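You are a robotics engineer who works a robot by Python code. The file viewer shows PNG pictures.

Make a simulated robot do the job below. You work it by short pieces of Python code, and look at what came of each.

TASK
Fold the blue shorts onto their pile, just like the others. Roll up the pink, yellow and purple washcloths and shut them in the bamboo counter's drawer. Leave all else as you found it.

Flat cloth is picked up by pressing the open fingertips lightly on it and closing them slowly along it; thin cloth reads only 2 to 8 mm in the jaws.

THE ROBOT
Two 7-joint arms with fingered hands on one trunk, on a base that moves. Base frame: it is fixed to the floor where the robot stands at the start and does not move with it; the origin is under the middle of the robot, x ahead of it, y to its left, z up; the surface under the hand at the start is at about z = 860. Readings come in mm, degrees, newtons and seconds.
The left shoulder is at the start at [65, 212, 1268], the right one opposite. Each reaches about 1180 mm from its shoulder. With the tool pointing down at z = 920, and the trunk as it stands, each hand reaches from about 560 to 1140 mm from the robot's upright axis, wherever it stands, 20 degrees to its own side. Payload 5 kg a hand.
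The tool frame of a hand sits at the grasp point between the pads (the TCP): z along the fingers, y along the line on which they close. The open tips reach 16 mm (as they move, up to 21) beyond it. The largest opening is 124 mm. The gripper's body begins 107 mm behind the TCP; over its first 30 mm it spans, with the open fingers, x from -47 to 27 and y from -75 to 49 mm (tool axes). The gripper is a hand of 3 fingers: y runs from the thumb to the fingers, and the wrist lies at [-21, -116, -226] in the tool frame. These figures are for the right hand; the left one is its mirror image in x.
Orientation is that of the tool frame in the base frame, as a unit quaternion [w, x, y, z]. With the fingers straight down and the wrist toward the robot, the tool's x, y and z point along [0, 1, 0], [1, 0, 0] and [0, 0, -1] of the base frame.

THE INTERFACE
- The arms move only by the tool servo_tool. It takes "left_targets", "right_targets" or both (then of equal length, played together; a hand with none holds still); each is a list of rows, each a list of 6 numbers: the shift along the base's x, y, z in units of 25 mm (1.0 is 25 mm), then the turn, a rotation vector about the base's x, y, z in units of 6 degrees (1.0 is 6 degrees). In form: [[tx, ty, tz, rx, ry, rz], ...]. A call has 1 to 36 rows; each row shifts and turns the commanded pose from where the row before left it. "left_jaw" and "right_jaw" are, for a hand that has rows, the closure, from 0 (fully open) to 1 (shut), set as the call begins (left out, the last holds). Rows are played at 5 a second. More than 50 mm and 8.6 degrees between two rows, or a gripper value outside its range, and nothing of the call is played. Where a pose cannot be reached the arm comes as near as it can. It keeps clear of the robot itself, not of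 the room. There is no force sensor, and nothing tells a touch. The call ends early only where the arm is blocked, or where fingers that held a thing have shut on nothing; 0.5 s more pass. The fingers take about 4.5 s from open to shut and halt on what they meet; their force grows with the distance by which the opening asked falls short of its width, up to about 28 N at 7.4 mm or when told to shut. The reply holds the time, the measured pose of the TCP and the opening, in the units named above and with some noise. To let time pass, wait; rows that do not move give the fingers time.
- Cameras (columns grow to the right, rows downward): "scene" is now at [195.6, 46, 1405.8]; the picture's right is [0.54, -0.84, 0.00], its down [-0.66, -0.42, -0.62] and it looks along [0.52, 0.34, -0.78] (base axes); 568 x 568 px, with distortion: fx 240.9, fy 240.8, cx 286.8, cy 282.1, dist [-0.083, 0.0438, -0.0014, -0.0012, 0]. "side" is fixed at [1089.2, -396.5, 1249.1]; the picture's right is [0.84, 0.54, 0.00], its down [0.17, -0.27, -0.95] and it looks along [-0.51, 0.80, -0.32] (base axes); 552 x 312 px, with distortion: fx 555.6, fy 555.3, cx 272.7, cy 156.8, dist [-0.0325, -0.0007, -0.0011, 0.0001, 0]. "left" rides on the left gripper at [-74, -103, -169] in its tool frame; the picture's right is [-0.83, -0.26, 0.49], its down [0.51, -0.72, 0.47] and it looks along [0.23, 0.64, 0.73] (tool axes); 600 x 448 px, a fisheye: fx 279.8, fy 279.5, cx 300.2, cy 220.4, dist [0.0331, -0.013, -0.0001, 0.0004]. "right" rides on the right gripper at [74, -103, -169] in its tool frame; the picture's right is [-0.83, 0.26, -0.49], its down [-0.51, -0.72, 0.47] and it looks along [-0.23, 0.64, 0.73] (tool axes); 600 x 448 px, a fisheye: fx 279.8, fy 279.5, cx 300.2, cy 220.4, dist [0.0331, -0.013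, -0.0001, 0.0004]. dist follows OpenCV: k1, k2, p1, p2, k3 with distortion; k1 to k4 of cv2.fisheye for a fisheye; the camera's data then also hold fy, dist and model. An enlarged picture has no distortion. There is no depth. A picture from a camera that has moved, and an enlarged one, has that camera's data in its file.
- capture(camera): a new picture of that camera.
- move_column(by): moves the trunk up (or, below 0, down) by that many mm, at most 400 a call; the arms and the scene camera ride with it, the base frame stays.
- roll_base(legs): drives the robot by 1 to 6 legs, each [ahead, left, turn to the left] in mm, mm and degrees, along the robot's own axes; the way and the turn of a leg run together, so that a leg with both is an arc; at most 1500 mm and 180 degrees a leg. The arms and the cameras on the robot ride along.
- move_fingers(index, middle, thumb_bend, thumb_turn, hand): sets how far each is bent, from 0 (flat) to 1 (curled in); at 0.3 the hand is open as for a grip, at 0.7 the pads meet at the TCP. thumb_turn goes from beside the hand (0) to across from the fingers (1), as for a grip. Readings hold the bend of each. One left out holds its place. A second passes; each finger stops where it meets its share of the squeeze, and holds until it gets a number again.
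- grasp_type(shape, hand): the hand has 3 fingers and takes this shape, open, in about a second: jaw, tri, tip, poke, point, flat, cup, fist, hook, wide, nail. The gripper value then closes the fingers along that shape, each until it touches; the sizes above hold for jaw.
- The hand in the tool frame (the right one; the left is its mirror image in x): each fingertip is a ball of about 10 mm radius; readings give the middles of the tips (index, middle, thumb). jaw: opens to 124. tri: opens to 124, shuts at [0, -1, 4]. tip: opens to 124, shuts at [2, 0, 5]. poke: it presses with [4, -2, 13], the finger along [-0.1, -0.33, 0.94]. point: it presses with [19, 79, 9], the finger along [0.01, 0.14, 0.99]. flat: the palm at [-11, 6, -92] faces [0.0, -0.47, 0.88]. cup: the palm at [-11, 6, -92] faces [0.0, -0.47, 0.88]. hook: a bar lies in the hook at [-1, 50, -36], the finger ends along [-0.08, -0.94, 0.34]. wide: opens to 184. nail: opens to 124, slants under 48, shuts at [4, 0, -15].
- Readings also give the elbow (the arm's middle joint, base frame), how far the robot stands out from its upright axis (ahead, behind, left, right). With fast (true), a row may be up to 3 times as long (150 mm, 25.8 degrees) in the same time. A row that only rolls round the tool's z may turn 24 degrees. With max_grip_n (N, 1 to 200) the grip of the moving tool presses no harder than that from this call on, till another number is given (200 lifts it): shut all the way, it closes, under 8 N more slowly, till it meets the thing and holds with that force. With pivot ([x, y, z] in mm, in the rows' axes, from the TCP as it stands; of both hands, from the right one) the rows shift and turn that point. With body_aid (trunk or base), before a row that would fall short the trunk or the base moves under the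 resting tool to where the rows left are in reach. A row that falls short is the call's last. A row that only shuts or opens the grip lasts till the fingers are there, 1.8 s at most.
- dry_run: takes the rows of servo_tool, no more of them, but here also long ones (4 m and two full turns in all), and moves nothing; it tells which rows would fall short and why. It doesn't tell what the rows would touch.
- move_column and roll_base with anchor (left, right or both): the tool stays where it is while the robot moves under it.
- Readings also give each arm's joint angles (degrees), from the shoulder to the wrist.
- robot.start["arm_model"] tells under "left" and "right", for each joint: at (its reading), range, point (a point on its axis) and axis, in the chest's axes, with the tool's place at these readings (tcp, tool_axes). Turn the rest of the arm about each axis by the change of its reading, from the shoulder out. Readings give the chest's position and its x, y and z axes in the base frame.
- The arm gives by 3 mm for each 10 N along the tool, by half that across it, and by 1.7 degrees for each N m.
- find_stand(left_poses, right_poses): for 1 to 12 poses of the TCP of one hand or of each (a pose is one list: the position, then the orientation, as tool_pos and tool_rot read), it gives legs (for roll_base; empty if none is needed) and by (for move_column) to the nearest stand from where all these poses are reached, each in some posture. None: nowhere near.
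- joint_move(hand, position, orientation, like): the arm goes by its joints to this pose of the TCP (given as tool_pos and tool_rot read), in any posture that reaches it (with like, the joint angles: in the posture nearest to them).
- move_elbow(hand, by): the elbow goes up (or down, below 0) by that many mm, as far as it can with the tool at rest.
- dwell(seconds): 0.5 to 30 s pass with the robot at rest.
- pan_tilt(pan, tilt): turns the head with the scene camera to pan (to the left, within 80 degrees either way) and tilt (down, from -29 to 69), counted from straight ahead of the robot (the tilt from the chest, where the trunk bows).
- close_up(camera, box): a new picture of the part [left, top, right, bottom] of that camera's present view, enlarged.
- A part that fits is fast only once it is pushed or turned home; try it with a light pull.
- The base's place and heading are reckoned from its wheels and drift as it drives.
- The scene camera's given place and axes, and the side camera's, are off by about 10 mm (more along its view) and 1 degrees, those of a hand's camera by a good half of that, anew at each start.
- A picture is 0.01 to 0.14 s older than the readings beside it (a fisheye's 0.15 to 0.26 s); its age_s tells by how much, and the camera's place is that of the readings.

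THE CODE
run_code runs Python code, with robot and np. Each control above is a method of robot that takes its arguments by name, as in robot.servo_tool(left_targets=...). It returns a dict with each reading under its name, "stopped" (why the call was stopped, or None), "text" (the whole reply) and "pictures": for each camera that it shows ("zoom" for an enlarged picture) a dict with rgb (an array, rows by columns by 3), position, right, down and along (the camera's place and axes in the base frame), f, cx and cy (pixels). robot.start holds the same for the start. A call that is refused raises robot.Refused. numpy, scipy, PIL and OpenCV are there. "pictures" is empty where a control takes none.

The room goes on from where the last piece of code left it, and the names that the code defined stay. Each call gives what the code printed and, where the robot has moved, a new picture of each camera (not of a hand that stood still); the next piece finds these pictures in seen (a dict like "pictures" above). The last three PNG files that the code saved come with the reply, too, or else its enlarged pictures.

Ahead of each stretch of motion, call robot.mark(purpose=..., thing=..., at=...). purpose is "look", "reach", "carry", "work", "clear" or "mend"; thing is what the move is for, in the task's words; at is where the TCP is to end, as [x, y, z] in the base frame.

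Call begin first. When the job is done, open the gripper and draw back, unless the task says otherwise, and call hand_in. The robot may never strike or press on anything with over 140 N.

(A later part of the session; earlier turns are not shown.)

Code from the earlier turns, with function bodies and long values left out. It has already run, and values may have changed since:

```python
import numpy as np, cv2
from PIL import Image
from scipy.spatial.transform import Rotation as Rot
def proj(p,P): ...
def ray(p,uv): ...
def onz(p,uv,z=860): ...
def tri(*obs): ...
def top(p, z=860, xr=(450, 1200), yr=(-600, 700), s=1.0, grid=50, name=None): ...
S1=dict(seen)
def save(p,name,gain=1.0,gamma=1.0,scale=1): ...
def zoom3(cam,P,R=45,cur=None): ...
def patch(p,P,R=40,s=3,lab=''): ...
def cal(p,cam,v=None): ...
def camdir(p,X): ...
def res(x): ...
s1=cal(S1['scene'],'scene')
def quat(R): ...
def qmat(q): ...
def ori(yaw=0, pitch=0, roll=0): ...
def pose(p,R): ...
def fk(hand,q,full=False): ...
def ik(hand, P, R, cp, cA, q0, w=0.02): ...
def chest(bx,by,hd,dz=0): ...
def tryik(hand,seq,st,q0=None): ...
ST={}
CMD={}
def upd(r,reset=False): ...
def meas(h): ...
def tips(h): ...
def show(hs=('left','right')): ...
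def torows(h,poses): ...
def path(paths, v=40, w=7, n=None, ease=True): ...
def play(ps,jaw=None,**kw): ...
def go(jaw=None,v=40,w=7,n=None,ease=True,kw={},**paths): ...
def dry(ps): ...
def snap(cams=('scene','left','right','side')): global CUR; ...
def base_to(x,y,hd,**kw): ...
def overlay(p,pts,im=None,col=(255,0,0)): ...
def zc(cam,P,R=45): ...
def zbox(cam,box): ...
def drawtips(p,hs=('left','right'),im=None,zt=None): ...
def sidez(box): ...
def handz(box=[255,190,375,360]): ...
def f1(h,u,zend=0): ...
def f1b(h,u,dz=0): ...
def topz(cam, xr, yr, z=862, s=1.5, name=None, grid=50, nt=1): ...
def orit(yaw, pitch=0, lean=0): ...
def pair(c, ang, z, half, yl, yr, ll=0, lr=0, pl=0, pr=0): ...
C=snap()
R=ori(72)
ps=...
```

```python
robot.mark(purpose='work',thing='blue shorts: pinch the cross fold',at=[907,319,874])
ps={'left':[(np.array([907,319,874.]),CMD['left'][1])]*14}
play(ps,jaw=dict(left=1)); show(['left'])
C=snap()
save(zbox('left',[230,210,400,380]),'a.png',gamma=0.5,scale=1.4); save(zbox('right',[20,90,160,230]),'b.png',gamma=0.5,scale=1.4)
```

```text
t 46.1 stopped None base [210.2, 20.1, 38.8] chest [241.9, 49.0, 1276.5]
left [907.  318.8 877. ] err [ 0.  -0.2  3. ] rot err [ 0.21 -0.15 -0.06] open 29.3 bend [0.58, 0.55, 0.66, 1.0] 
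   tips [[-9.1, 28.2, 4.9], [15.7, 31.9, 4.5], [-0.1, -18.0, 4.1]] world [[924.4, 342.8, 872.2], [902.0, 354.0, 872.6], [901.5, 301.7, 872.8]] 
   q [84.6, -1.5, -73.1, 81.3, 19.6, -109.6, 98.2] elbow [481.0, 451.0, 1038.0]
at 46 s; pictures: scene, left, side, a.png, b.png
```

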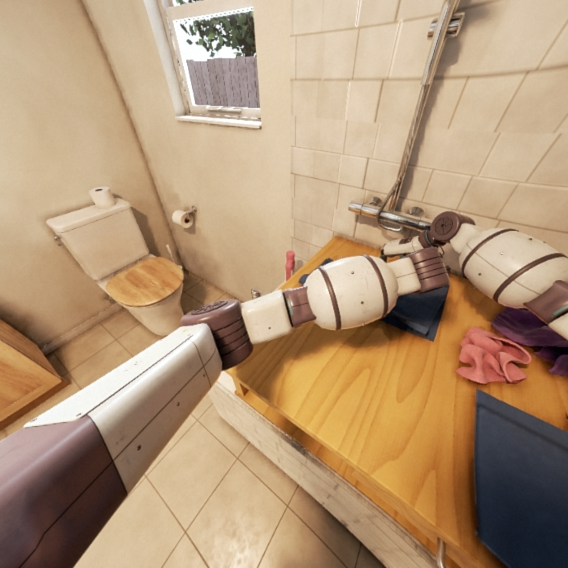

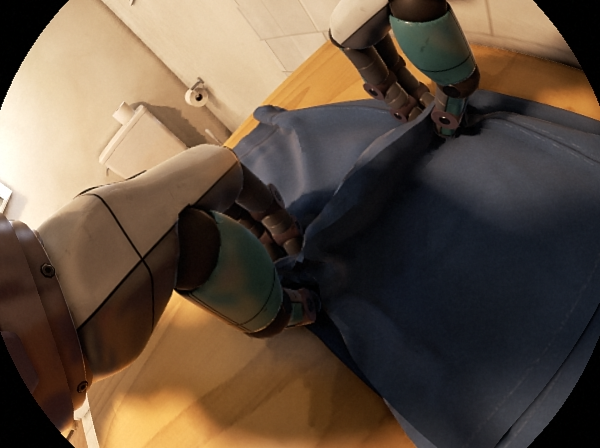

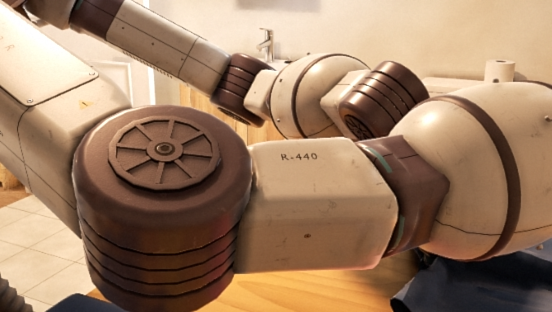

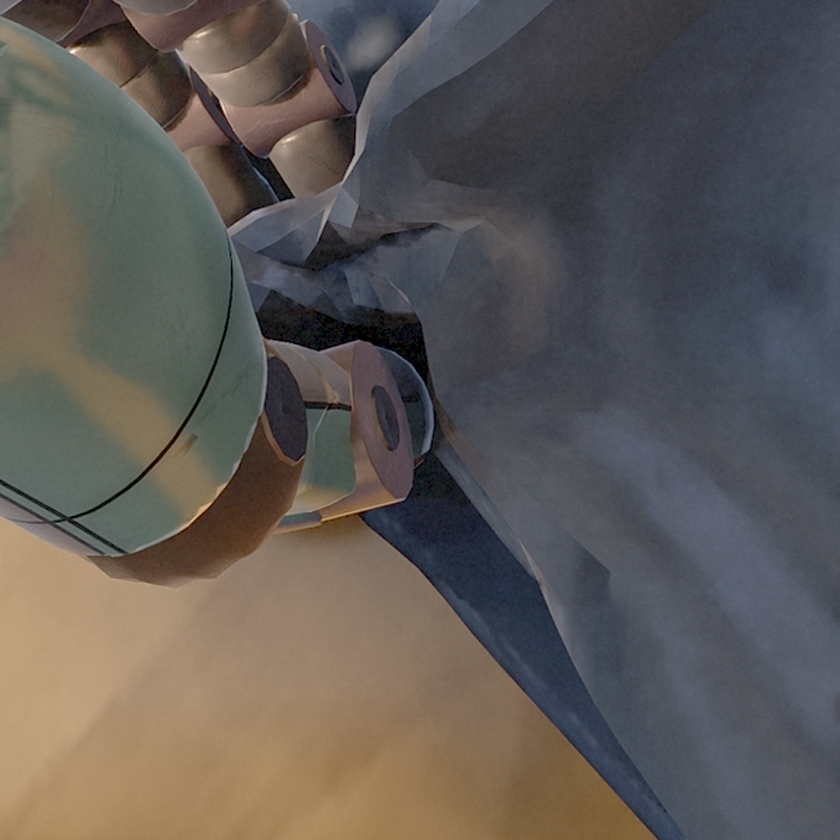

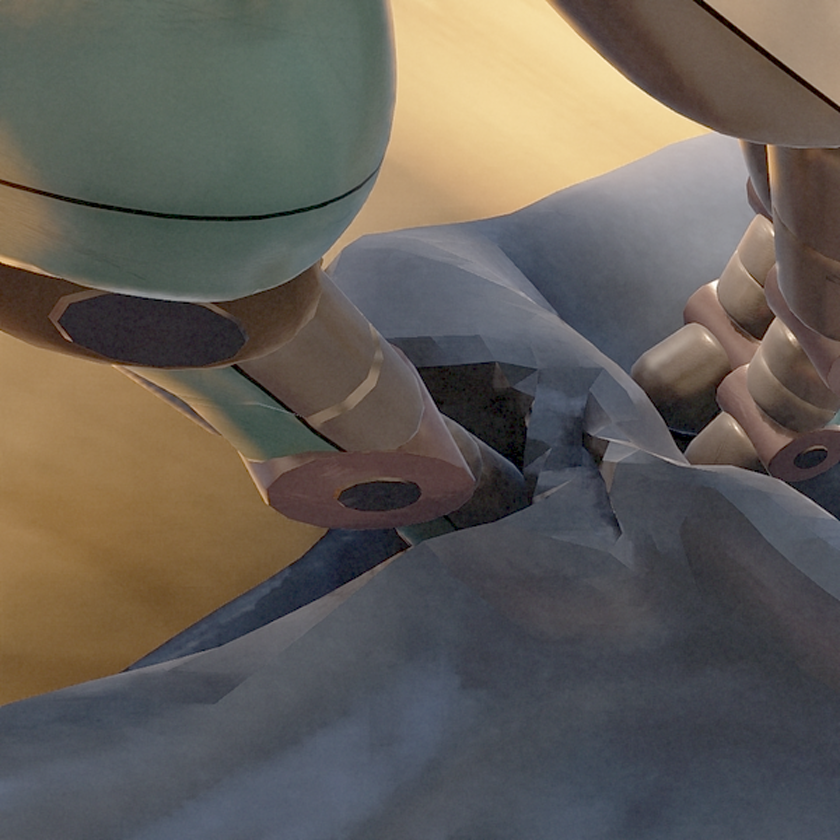

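```python
robot.mark(purpose='carry',thing='blue shorts by the cross fold',at=[1078,339,950])
PL,RL=CMD['left']; PR,RR=CMD['right']
ps={'left':[(PL+[0,0,2.2],RL)]*5,'right':[(PR+[0,0,1.5],RR)]*5}
ps['left']+=[(PL+[-dx*1.0,-dx*0.1,z],RL) for dx,z in((0,5),(0,10),(1,18),(3,30),(6,44),(9,58),(12,70),(13,76))]
ps['right']+=[(PR+[-dx*0.8,-dx*0.1,z],RR) for dx,z in((0,2),(0,5),(1,12),(3,23),(6,37),(9,51),(12,63),(13,69))]
play(ps,jaw=dict(left=1,right=1)); show()
```

```text
t 49.4 stopped None base [210.2, 20.1, 38.8] chest [243.6, 50.0, 1275.6]
left [894.8 317.8 948.9] err [ 0.8  0.1 -1.1] rot err [-0.11  0.02 -0.06] open 14.8 bend [0.6, 0.6, 0.71, 1.0] 
   tips [[-8.4, 25.8, 4.7], [14.9, 26.2, 3.6], [-0.5, 3.6, 0.2]] world [[910.8, 339.7, 944.2], [888.8, 347.3, 945.2], [896.4, 321.1, 948.7]] 
   q [95.3, 1.0, -78.4, 86.6, 33.6, -112.5, 104.8] elbow [496.0, 490.1, 1114.8]
right [1078.2  339.5  950.4] err [-0.4 -0.2 -0.1] rot err [ 0.11 -0.16 -0.13] open 3.8 bend [0.71, 0.71, 0.67, 1.0] 
   tips [[6.6, 8.0, 3.6], [-14.7, 6.6, 4.9], [-0.2, -14.7, 2.5]] world [[1071.6, 347.2, 946.2], [1092.9, 346.9, 946.9], [1079.4, 324.8, 947.9]] 
   q [87.7, 44.9, -55.2, 75.0, 84.1, -65.1, -35.8] elbow [845.1, -145.0, 1122.1]
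at 50 s; pictures: scene, right, left, side
```

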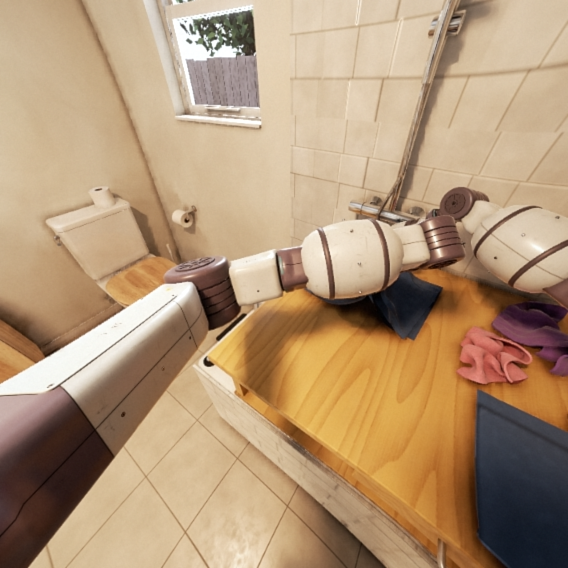

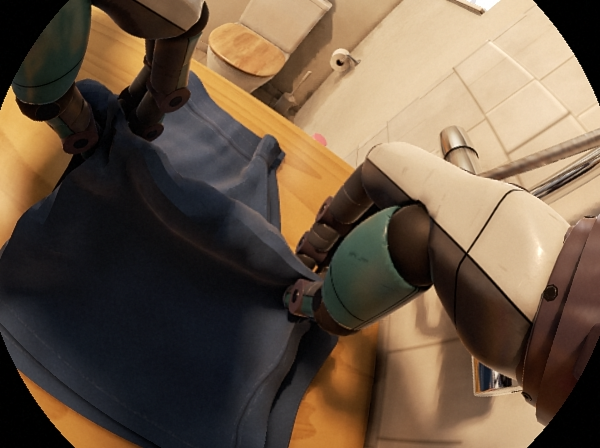

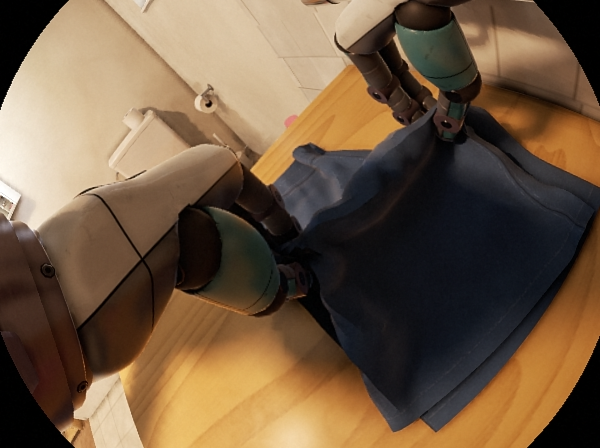

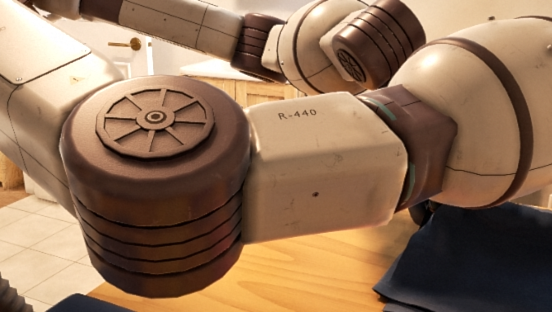

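```python
C=snap()
save(zbox('left',[400,70,600,270]),'a.png',gamma=0.55,scale=1.4); save(zbox('right',[180,240,390,448]),'b.png',gamma=0.5,scale=1.4)
PL,PR=CMD['left'][0],CMD['right'][0]; print(np.linalg.norm(PL-PR),np.degrees(np.arctan2(*(PR-PL)[[1,0]])))
seq=[pair((950,318),93,1040,93,-28,-4,15,8),pair((905,295),85,1130,94,-30,-4,22,10),pair((870,265),70,1190,94,-28,-3,20,10)]
ps=path(dict(left=[s[0] for s in seq],right=[s[1] for s in seq]),v=25,w=5); r=dry(ps)
```

```text
185.90699287546977 6.796261147234119
every row is in reach
left fingertips at the last pose, as now bent (base frame): [[808.0, 307.0, 1189.0], [792.0, 324.0, 1181.0], [785.0, 298.0, 1189.0]]
right fingertips at the last pose, as now bent (base frame): [[956.0, 242.0, 1186.0], [975.0, 232.0, 1188.0], [953.0, 220.0, 1187.0]]
at 50 s; pictures: scene, side, a.png, b.png
```

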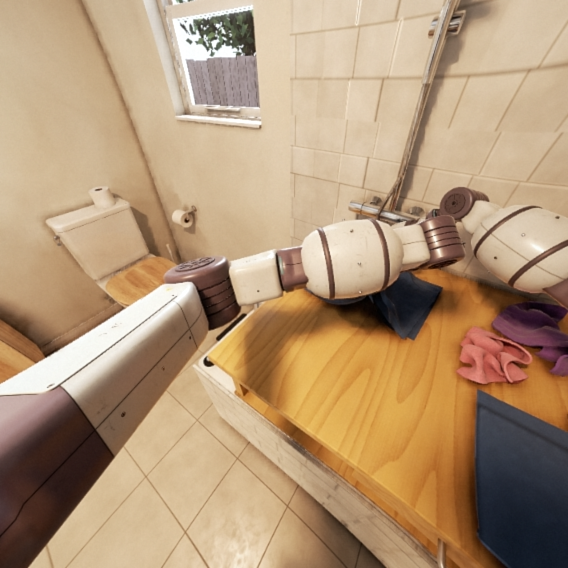

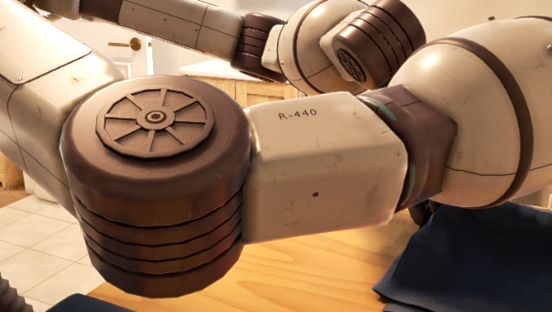

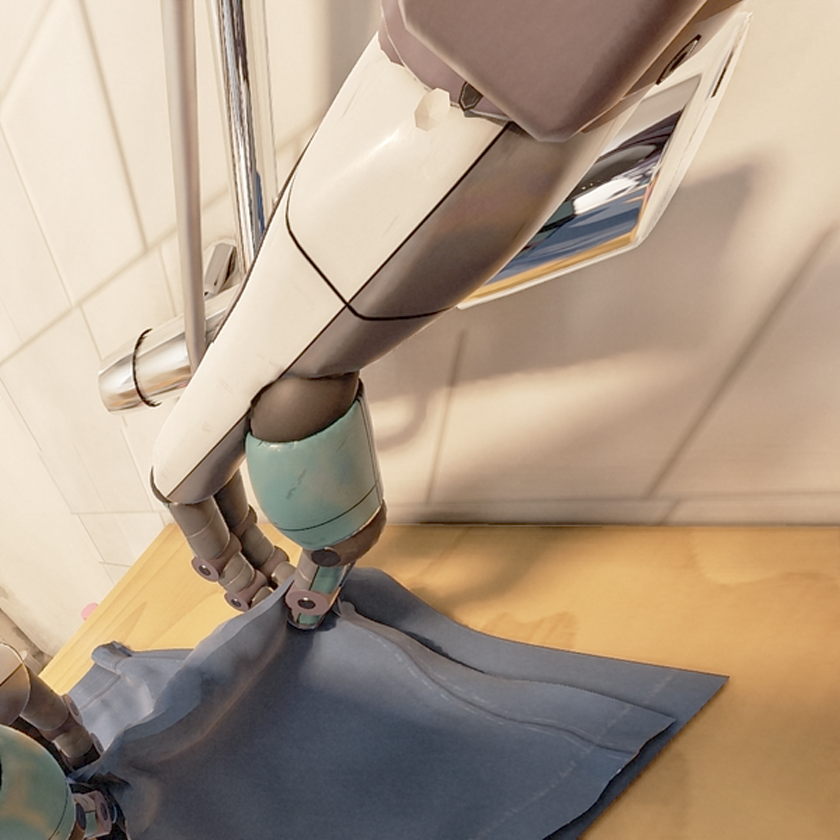

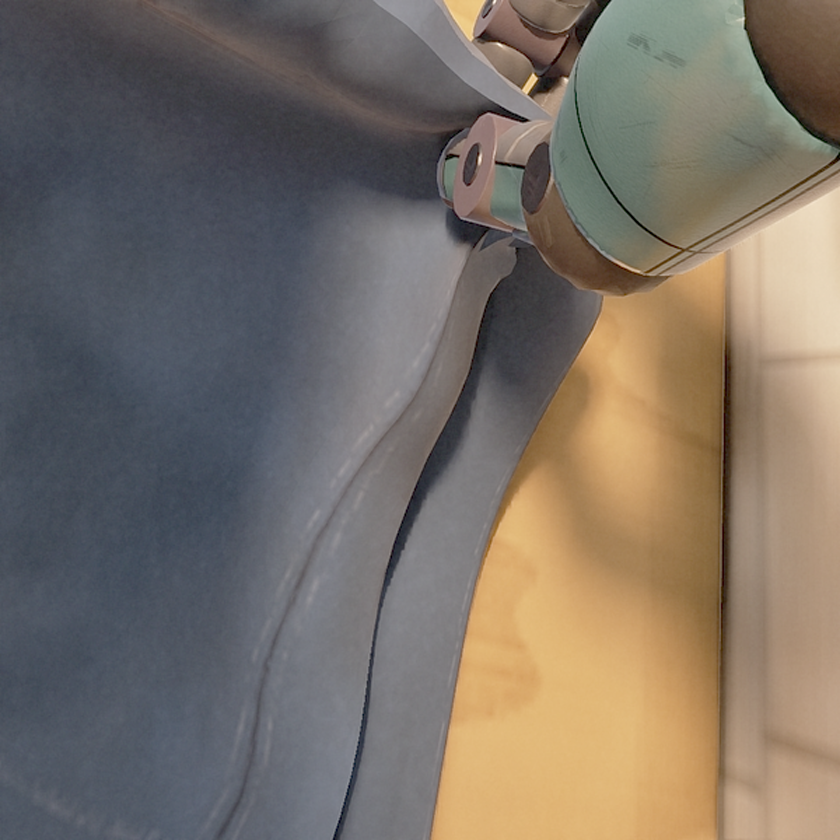

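```python
robot.mark(purpose='carry',thing='blue shorts by the cross fold',at=[float(v) for v in ps['right'][-1][0]])
play(ps); show()
```

```text
t 52.9 stopped None base [210.2, 20.2, 38.8] chest [243.4, 49.8, 1275.8]
left [ 783.   297.4 1189.1] err [ 1.33  0.25 -0.9 ] rot err [-0.03  0.35  0.03] open 14.8 bend [0.59, 0.61, 0.71, 1.0] 
   tips [[-9.1, 26.5, 3.4], [15.3, 25.3, 3.5], [-2.4, 3.3, 0.9]] world [[809.2, 307.9, 1188.9], [792.9, 324.1, 1180.5], [787.2, 297.7, 1189.0]] 
   q [113.2, 23.3, -71.7, 119.3, 58.1, -93.2, 100.0] elbow [380.0, 633.0, 1267.9]
right [ 957.9  232.2 1189.7] err [-0.43 -0.65 -0.3 ] rot err [ 0.3  -0.02 -0.25] open 3.4 bend [0.71, 0.71, 0.67, 1.0] 
   tips [[6.6, 8.0, 3.6], [-14.7, 6.6, 4.9], [-0.2, -14.7, 2.5]] world [[955.7, 241.9, 1185.1], [974.6, 232.2, 1187.4], [952.7, 218.5, 1187.2]] 
   q [99.2, 61.1, -51.5, 111.7, 72.1, -82.8, 13.8] elbow [840.0, -263.1, 1221.0]
at 53 s; pictures: scene, right, left, side
```

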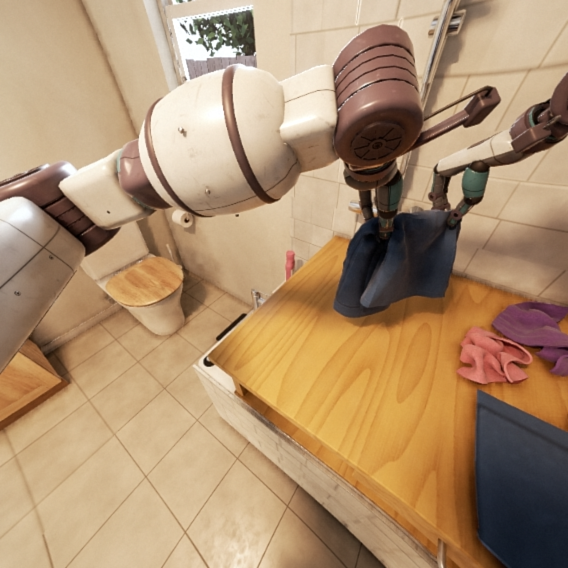

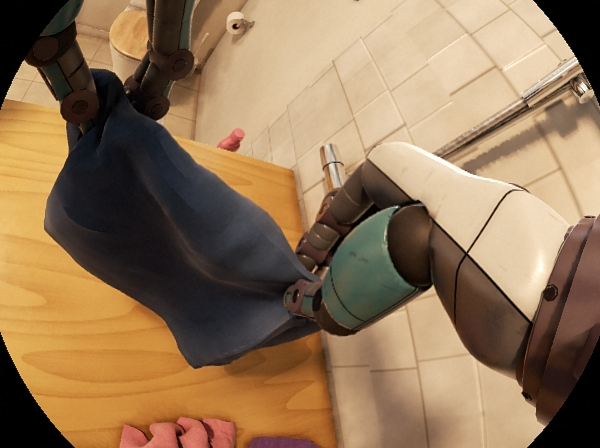

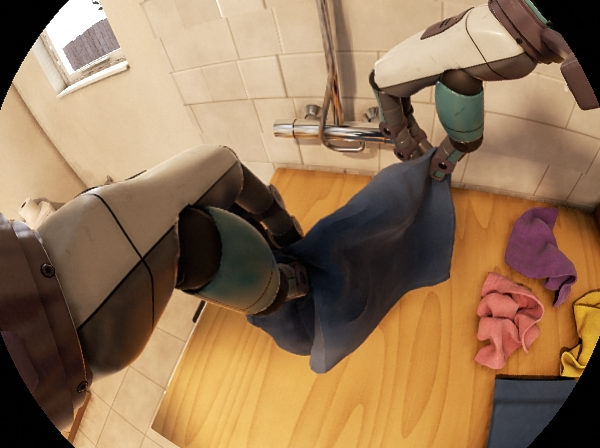

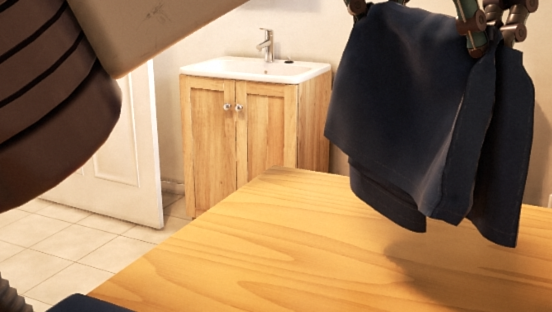

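```python
print(onz(s1,[(345,181),(375,199)],858.5), onz(s1,[(470,255),(500,272),(440,235)],830))
d=ray(s1,[(541,137),(568,143),(568,95)]); print(s1['position'],d)
for t in(600,700,800,900): print(s1['position']+d*t)
save(S1['scene']['rgb'][40:300,400:568],'a.png',scale=3)
for st in[(20,-30,7.5),(20,0,2),(0,-30,7.5)]:
    print(st)
    seq=[pair((850,-135),7.5,1175,94,-28,-3,10,5,5,5),pair((720,-152),7.5,1020,94,-28,-3,0,0,15,15),pair((600,-168),7.5,905,94,-28,-3,0,0,35,35)]
    for o in tryik('left',[s[0] for s in seq],st,ST['left_joint angles']): print(' L',o)
    for o in tryik('right',[s[1] for s in seq],st,ST['right_joint angles']): print(' R',o)
```

```text
[[1399.  -845.   858.5]
 [1139.4 -867.5  858.5]] [[ 637.8 -974.2  830. ]
 [ 522.2 -990.3  830. ]
 [ 791.4 -971.7  830. ]]
[ 208.55  -32.31 1412.52] [[ 0.43 -0.89 -0.17]
 [ 0.38 -0.91 -0.18]
 [ 0.44 -0.89 -0.1 ]]
[[ 465.36 -564.64 1309.2 ]
 [ 435.48 -577.04 1304.02]
 [ 472.7  -567.94 1354.89]]
[[ 508.16 -653.36 1291.98]
 [ 473.3  -667.83 1285.94]
 [ 516.72 -657.21 1345.28]]
[[ 550.96 -742.08 1274.76]
 [ 511.12 -758.62 1267.85]
 [ 560.75 -746.49 1335.68]]
[[ 593.76 -830.8  1257.53]
 [ 548.94 -849.4  1249.77]
 [ 604.77 -835.76 1326.07]]
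(20, -30, 7.5)
 L (0, 0, [111, 23, -70, 90, 67, -69, 42], [483, 402, 1247])
 L (0, 0, [96, 29, -77, 119, 32, -73, 61], [439, 442, 1134])
 L (0, 0, [74, 34, -87, 132, -17, -70, 76], [337, 463, 994])
 R (0, 0, [100, 52, -55, 103, 52, -88, 41], [466, -547, 1207])
 R (0, 0, [79, 71, -59, 129, 35, -68, 65], [324, -651, 1178])
 R (0, 0, [56, 81, -72, 141, -26, -64, 101], [237, -686, 1178])
(20, 0, 2)
 L (0, 0, [111, 27, -71, 93, 66, -70, 46], [508, 420, 1249])
 L (0, 0, [97, 32, -78, 120, 31, -76, 65], [473, 451, 1143])
 L (0, 0, [76, 35, -91, 132, -19, -76, 80], [391, 467, 1010])
 R (0, 0, [101, 47, -56, 99, 52, -86, 38], [444, -527, 1207])
 R (0, 0, [80, 66, -58, 126, 36, -67, 59], [296, -629, 1157])
 R (0, 0, [55, 78, -68, 138, -24, -57, 97], [184, -667, 1160])
(0, -30, 7.5)
 L (0, 0, [111, 21, -70, 87, 68, -69, 39], [469, 391, 1247])
 L (0, 0, [95, 28, -76, 116, 33, -72, 59], [422, 436, 1132])
 L (0, 0, [73, 33, -85, 130, -16, -68, 74], [317, 460, 991])
 R (0, 0, [101, 51, -55, 99, 52, -87, 40], [454, -538, 1208])
 R (0, 0, [80, 70, -58, 126, 35, -67, 63], [315, -644, 1172])
 R (0, 0, [56, 80, -70, 139, -24, -62, 100], [223, -682, 1171])
at 53 s; pictures: a.png
```

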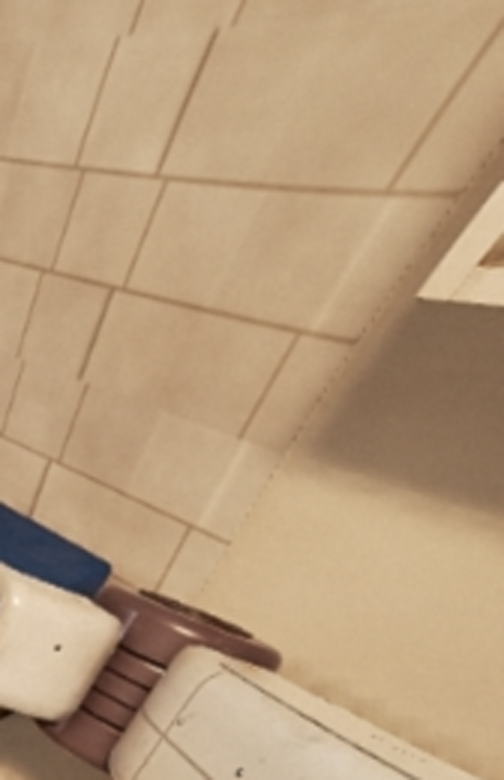

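```python
C=snap(['scene','side'])
print(tri((C['side'],(424,232)),(C['scene'],(352,317))))
robot.mark(purpose='carry',thing='blue shorts to their pile',at=[745,-265,1190])
r=base_to(5,-5,3)
r=upd(robot.pan_tilt(pan=-10,tilt=42))
show()
```

```text
(array([855.5, 350.2, 867.3]), [17.9, 17.9])
t 61.3 stopped None base [5.2, 1.5, 1.8] chest [51.9, -1.5, 1275.6]
left [ 631.4 -128.3 1188.2] err [-0.1 -0.6 -0.3] rot err [0.01 0.01 0.08] open 14.8 bend [0.59, 0.61, 0.71, 1.0] 
   tips [[-8.2, 26.9, 4.1], [14.9, 25.5, 3.1], [-2.8, 3.4, 1.2]] world [[659.0, -135.0, 1187.1], [655.6, -113.2, 1180.1], [635.1, -131.0, 1188.0]] 
   q [113.1, 23.4, -71.7, 119.6, 57.8, -93.2, 100.3] elbow [512.1, 383.1, 1266.0]
right [ 732.  -284.9 1190.2] err [-0.6  0.2  0.6] rot err [0. 0. 0.] open 3.4 bend [0.71, 0.71, 0.67, 1.0] 
   tips [[6.3, 7.1, 3.2], [-14.7, 6.6, 4.9], [-0.9, -13.3, 3.0]] world [[735.4, -276.5, 1186.0], [745.3, -294.9, 1187.9], [721.2, -292.7, 1187.4]] 
   q [99.4, 61.0, -51.4, 111.7, 72.2, -83.0, 13.7] elbow [341.0, -609.9, 1220.8]
at 61 s; pictures: scene, right, left, side
```

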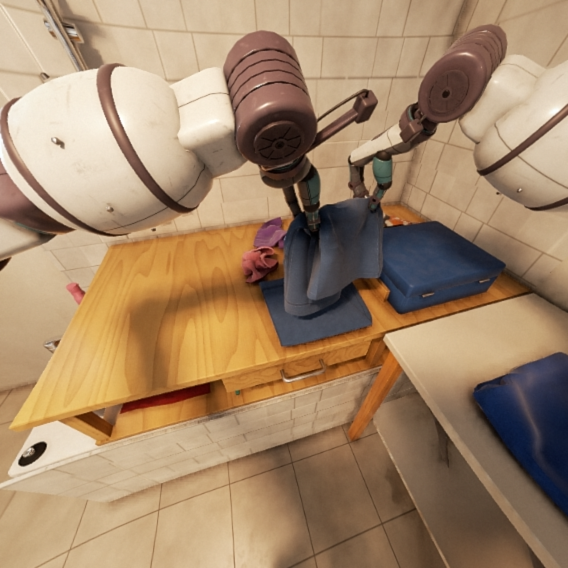

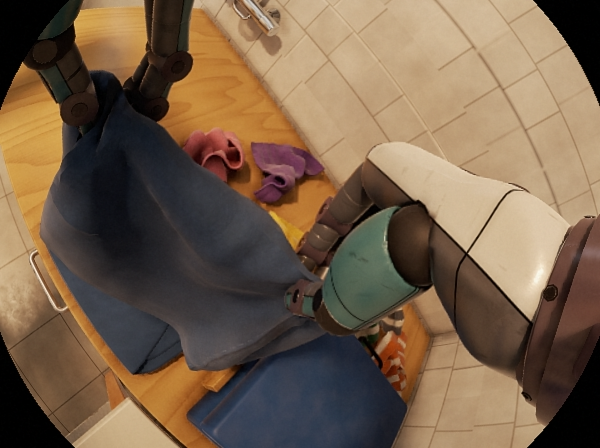

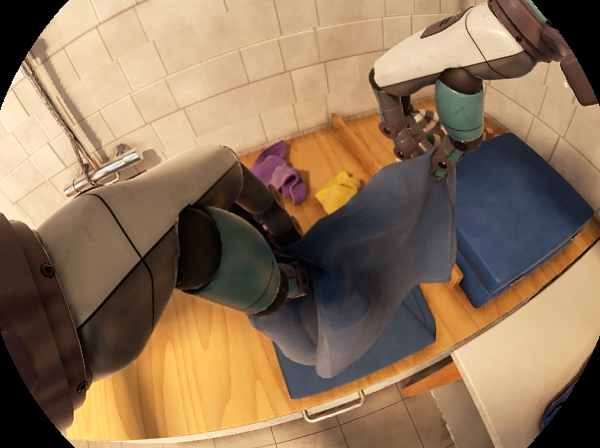

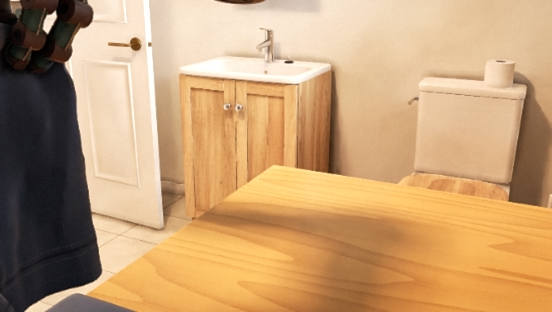

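```python
C=snap()
a=topz('scene',(520,1000),(-420,100),z=880,s=1.6); b=topz('left',(520,1000),(-420,100),z=880,s=1.6)
Image.fromarray(np.hstack([a,b])).save('a.png')
save(zbox('scene',[255,185,405,335]),'b.png',gamma=0.6,scale=1.5)
save(zbox('left',[230,130,480,400]),'c.png',gamma=0.6,scale=1.4)
```

```text
at 63 s; pictures: a.png, b.png, c.png
```

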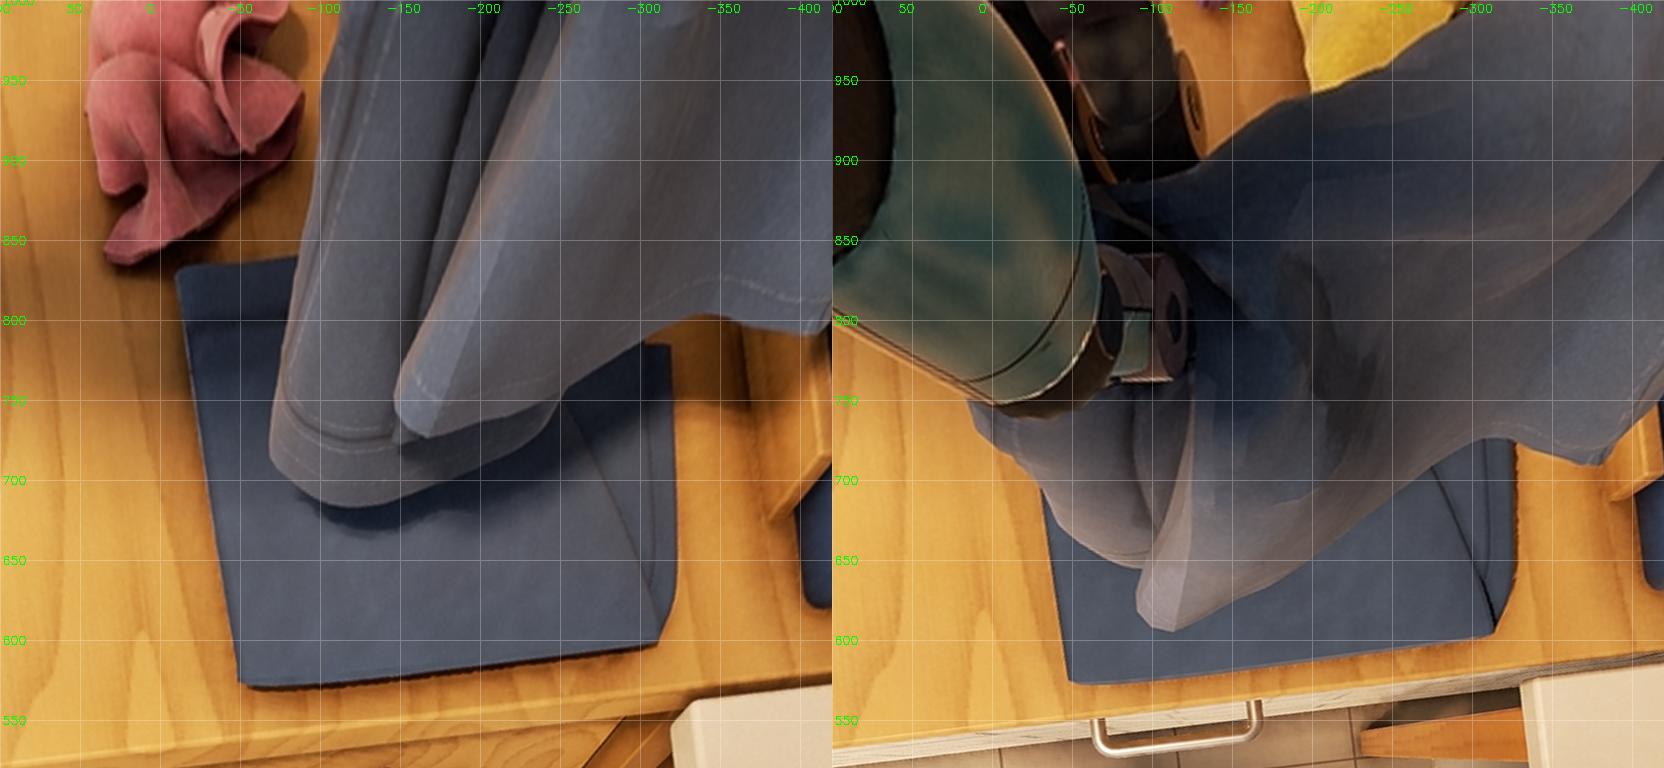

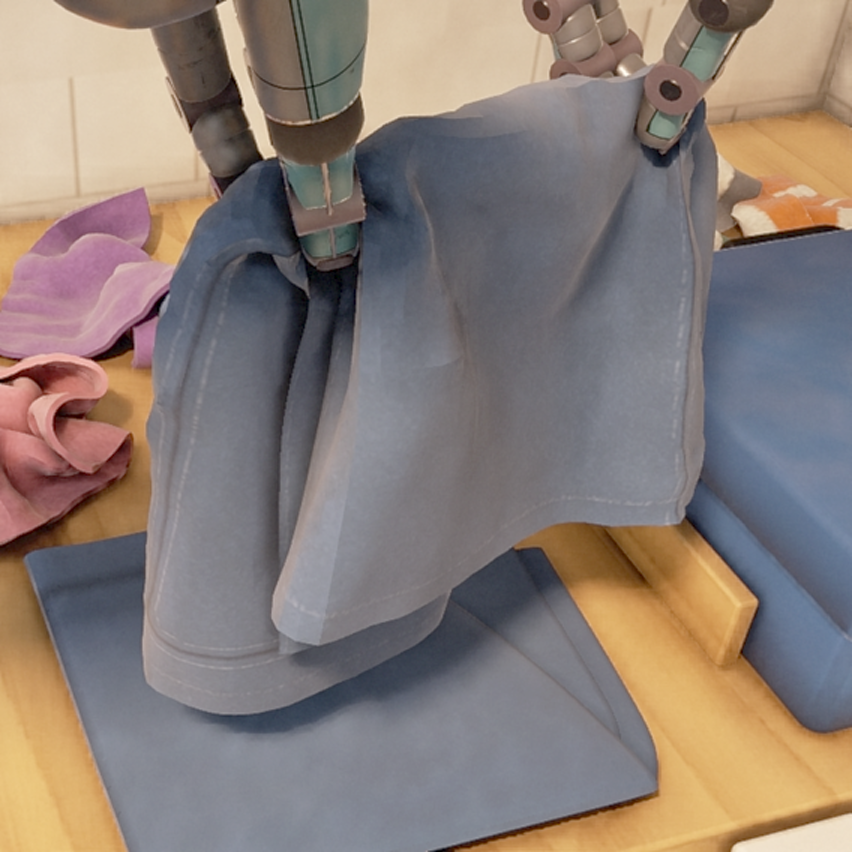

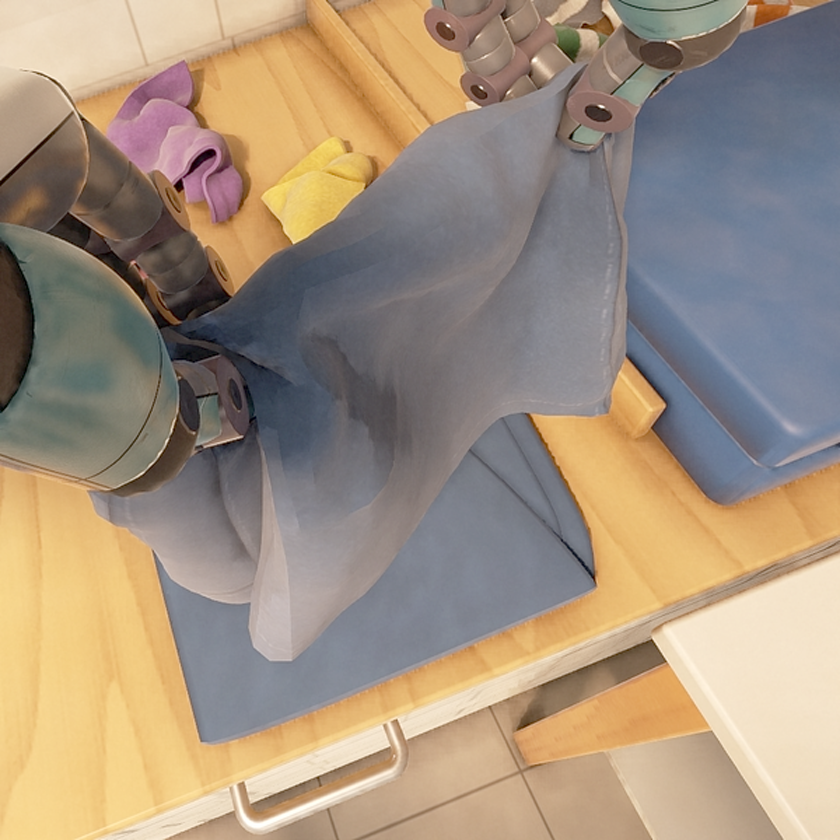

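```python
b=zbox('scene',[255,185,405,335]); c=zbox('left',[230,130,480,400]); d=zbox('right',[20,180,340,400])
PL,PR=meas('left')[0],meas('right')[0]; l=(PL-PR); l[2]=0; l/=np.linalg.norm(l); f=np.array([l[1],-l[0],0])
def rel(X): 
    X,e=X; D=X-(PL+PR)/2; return X,e,'fwd,left,up',np.round([D@f,D@l,D[2]])
for u,v in[((305,643),(280,660)),((680,523),(607,413)),((560,523),(500,415)),((235,714),(215,600))]:
    print(rel(tri((b,np.array(u)/1.5),(c,np.array(v)/1.4))))
print(rel(tri((C['side'],(101,275)),(b,np.array((150,680))/1.5))))
print(proj(C['side'],[[680,-120,900],[680,-120,920]]))
save(d,'a.png',gamma=0.6,scale=1.5); save(zbox('side',[0,0,200,312]),'b.png',gamma=0.5,scale=2)
```

```text
(array([ 584. , -118.9, 1033.2]), [0.4, 0.4], 'fwd,left,up', array([ -35.,  127., -156.]))
(array([ 667.5, -325.3,  996.2]), [0.1, 0.1], 'fwd,left,up', array([ -76.,  -92., -193.]))
(array([ 684. , -272. ,  990.1]), [0.1, 0.1], 'fwd,left,up', array([ -33.,  -56., -199.]))
(array([628.6, -90.6, 952. ]), [9.9, 9.9], 'fwd,left,up', array([  18.,  126., -237.]))
(array([654.1, -64.8, 946. ]), [1.5, 1.5], 'fwd,left,up', array([  53.,  134., -243.]))
[[ 80.81 346.05]
 [ 78.43 329.22]]
at 63 s; pictures: a.png, b.png
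```

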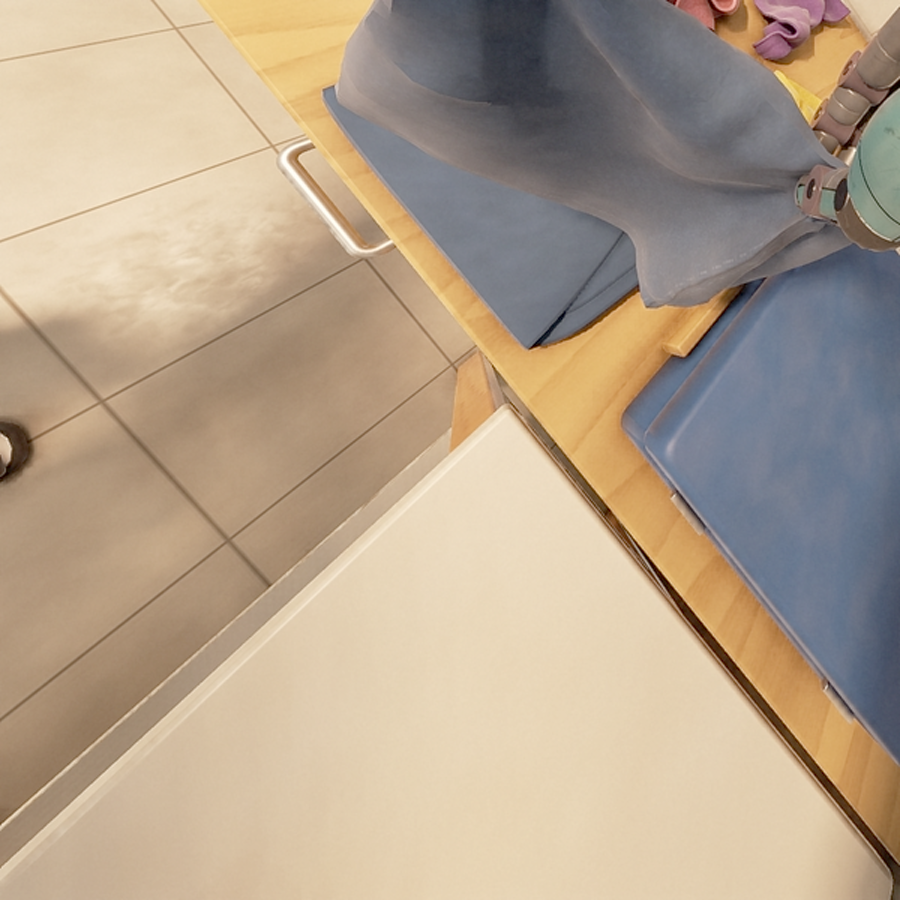

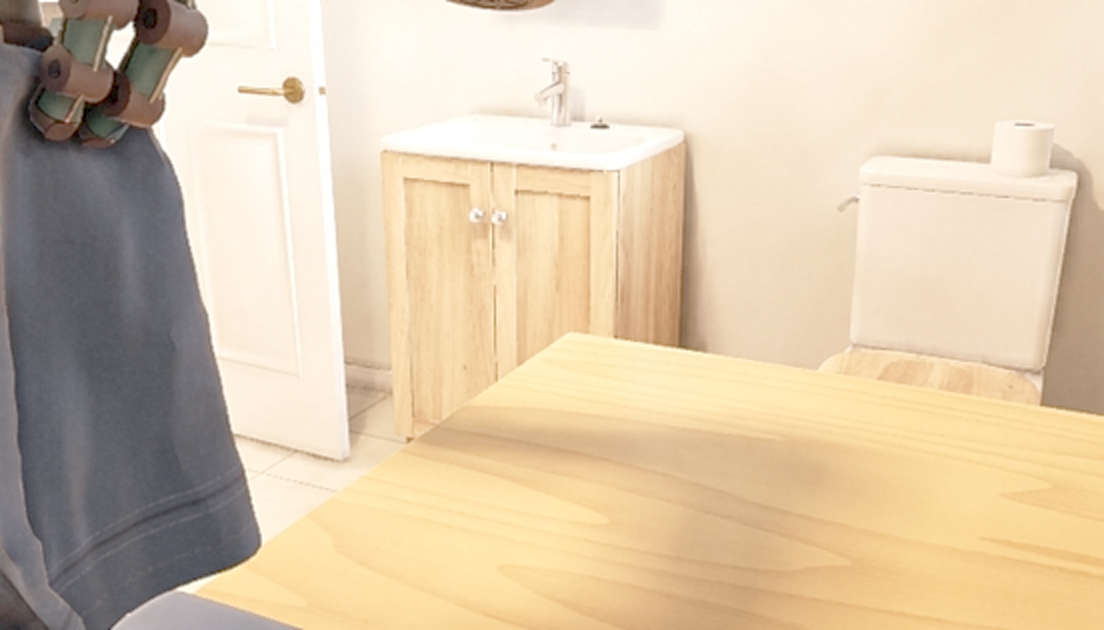

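```python
def pairp(x,z,pitch,yl=-25,yr=-2,half=94.5,dy=0,ang=7):
    y=-177+dy+(x-610)*np.tan(np.radians(7.5)); a=np.radians(ang); l=np.array([-np.sin(a),np.cos(a),0]); c=np.array([x,y,z],float)
    Rz=lambda d:Rot.from_euler('z',d,degrees=True).as_matrix(); Ry=Rot.from_euler('y',-pitch,degrees=True).as_matrix()
    return (c+half*l,Rz(ang)@Ry@ori(yl)),(c-half*l,Rz(ang)@Ry@ori(yr))
seq=[pairp(795,1150,38)]
ps=path(dict(left=[s[0] for s in seq],right=[s[1] for s in seq]),v=22,w=5); r=dry(ps)
if 'every row' in r['text']:
    robot.mark(purpose='carry',thing='blue shorts to their pile',at=[float(v) for v in ps['right'][-1][0]])
    play(ps); show()
```

```text
every row is in reach
left fingertips at the last pose, as now bent (base frame): [[804.0, -75.0, 1161.0], [807.0, -53.0, 1167.0], [785.0, -63.0, 1151.0]]
right fingertips at the last pose, as now bent (base frame): [[812.0, -239.0, 1152.0], [815.0, -260.0, 1150.0], [797.0, -248.0, 1139.0]]
t 66.0 stopped None base [5.2, 1.5, 1.8] chest [51.7, -1.3, 1275.7]
left [ 783.6  -59.4 1150.3] err [ 0.12 -0.55  0.3 ] rot err [-0.16 -0.07 -0.31] open 14.8 bend [0.59, 0.61, 0.71, 1.0] 
   tips [[-9.2, 26.8, 3.8], [15.1, 24.0, 3.7], [-2.8, 3.4, 1.2]] world [[804.2, -76.8, 1159.9], [807.5, -53.0, 1164.7], [786.3, -63.1, 1150.5]] 
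   q [117.6, 28.6, -93.0, 116.2, 18.3, -76.9, 73.1] elbow [494.0, 421.1, 1287.0]
right [ 805.9 -245.1 1150.9] err [-0.62  1.34  0.9 ] rot err [ 0.27 -0.27  0.23] open 2.7 bend [0.71, 0.7, 0.67, 1.0] 
   tips [[6.3, 7.1, 3.2], [-13.8, 7.3, 6.4], [-0.9, -13.3, 3.0]] world [[812.8, -238.1, 1152.9], [816.9, -257.9, 1150.0], [797.4, -246.6, 1140.3]] 
   q [76.5, 61.5, -45.7, 122.1, 21.3, -56.9, 59.3] elbow [301.2, -614.0, 1131.8]
at 66 s; pictures: scene, right, left, side
```

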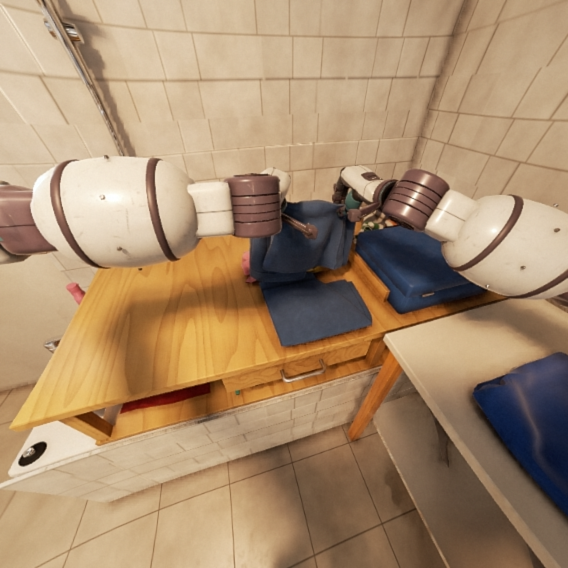

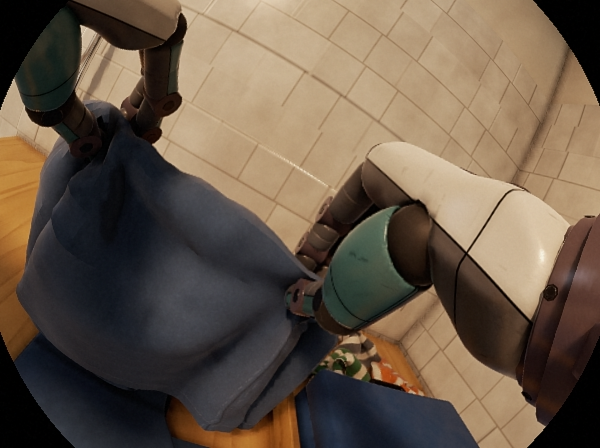

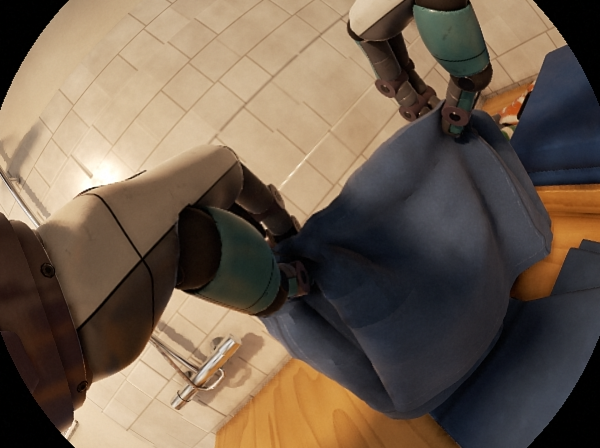

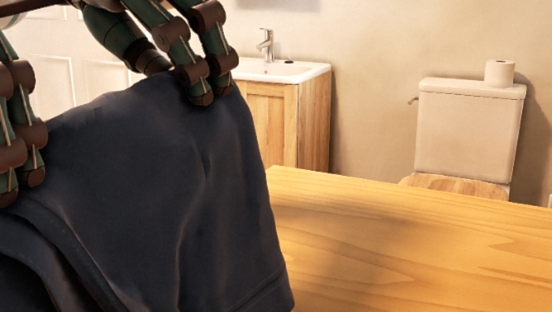

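```python
C=snap()
b=zbox('scene',[240,185,370,305]); save(b,'a.png',gamma=0.6,scale=1.5)
save(C['left'],'b.png',gamma=0.6,scale=1.6); save(C['right'],'c.png',gamma=0.6,scale=1.6)
```

```text
at 68 s; pictures: a.png, b.png, c.png
```

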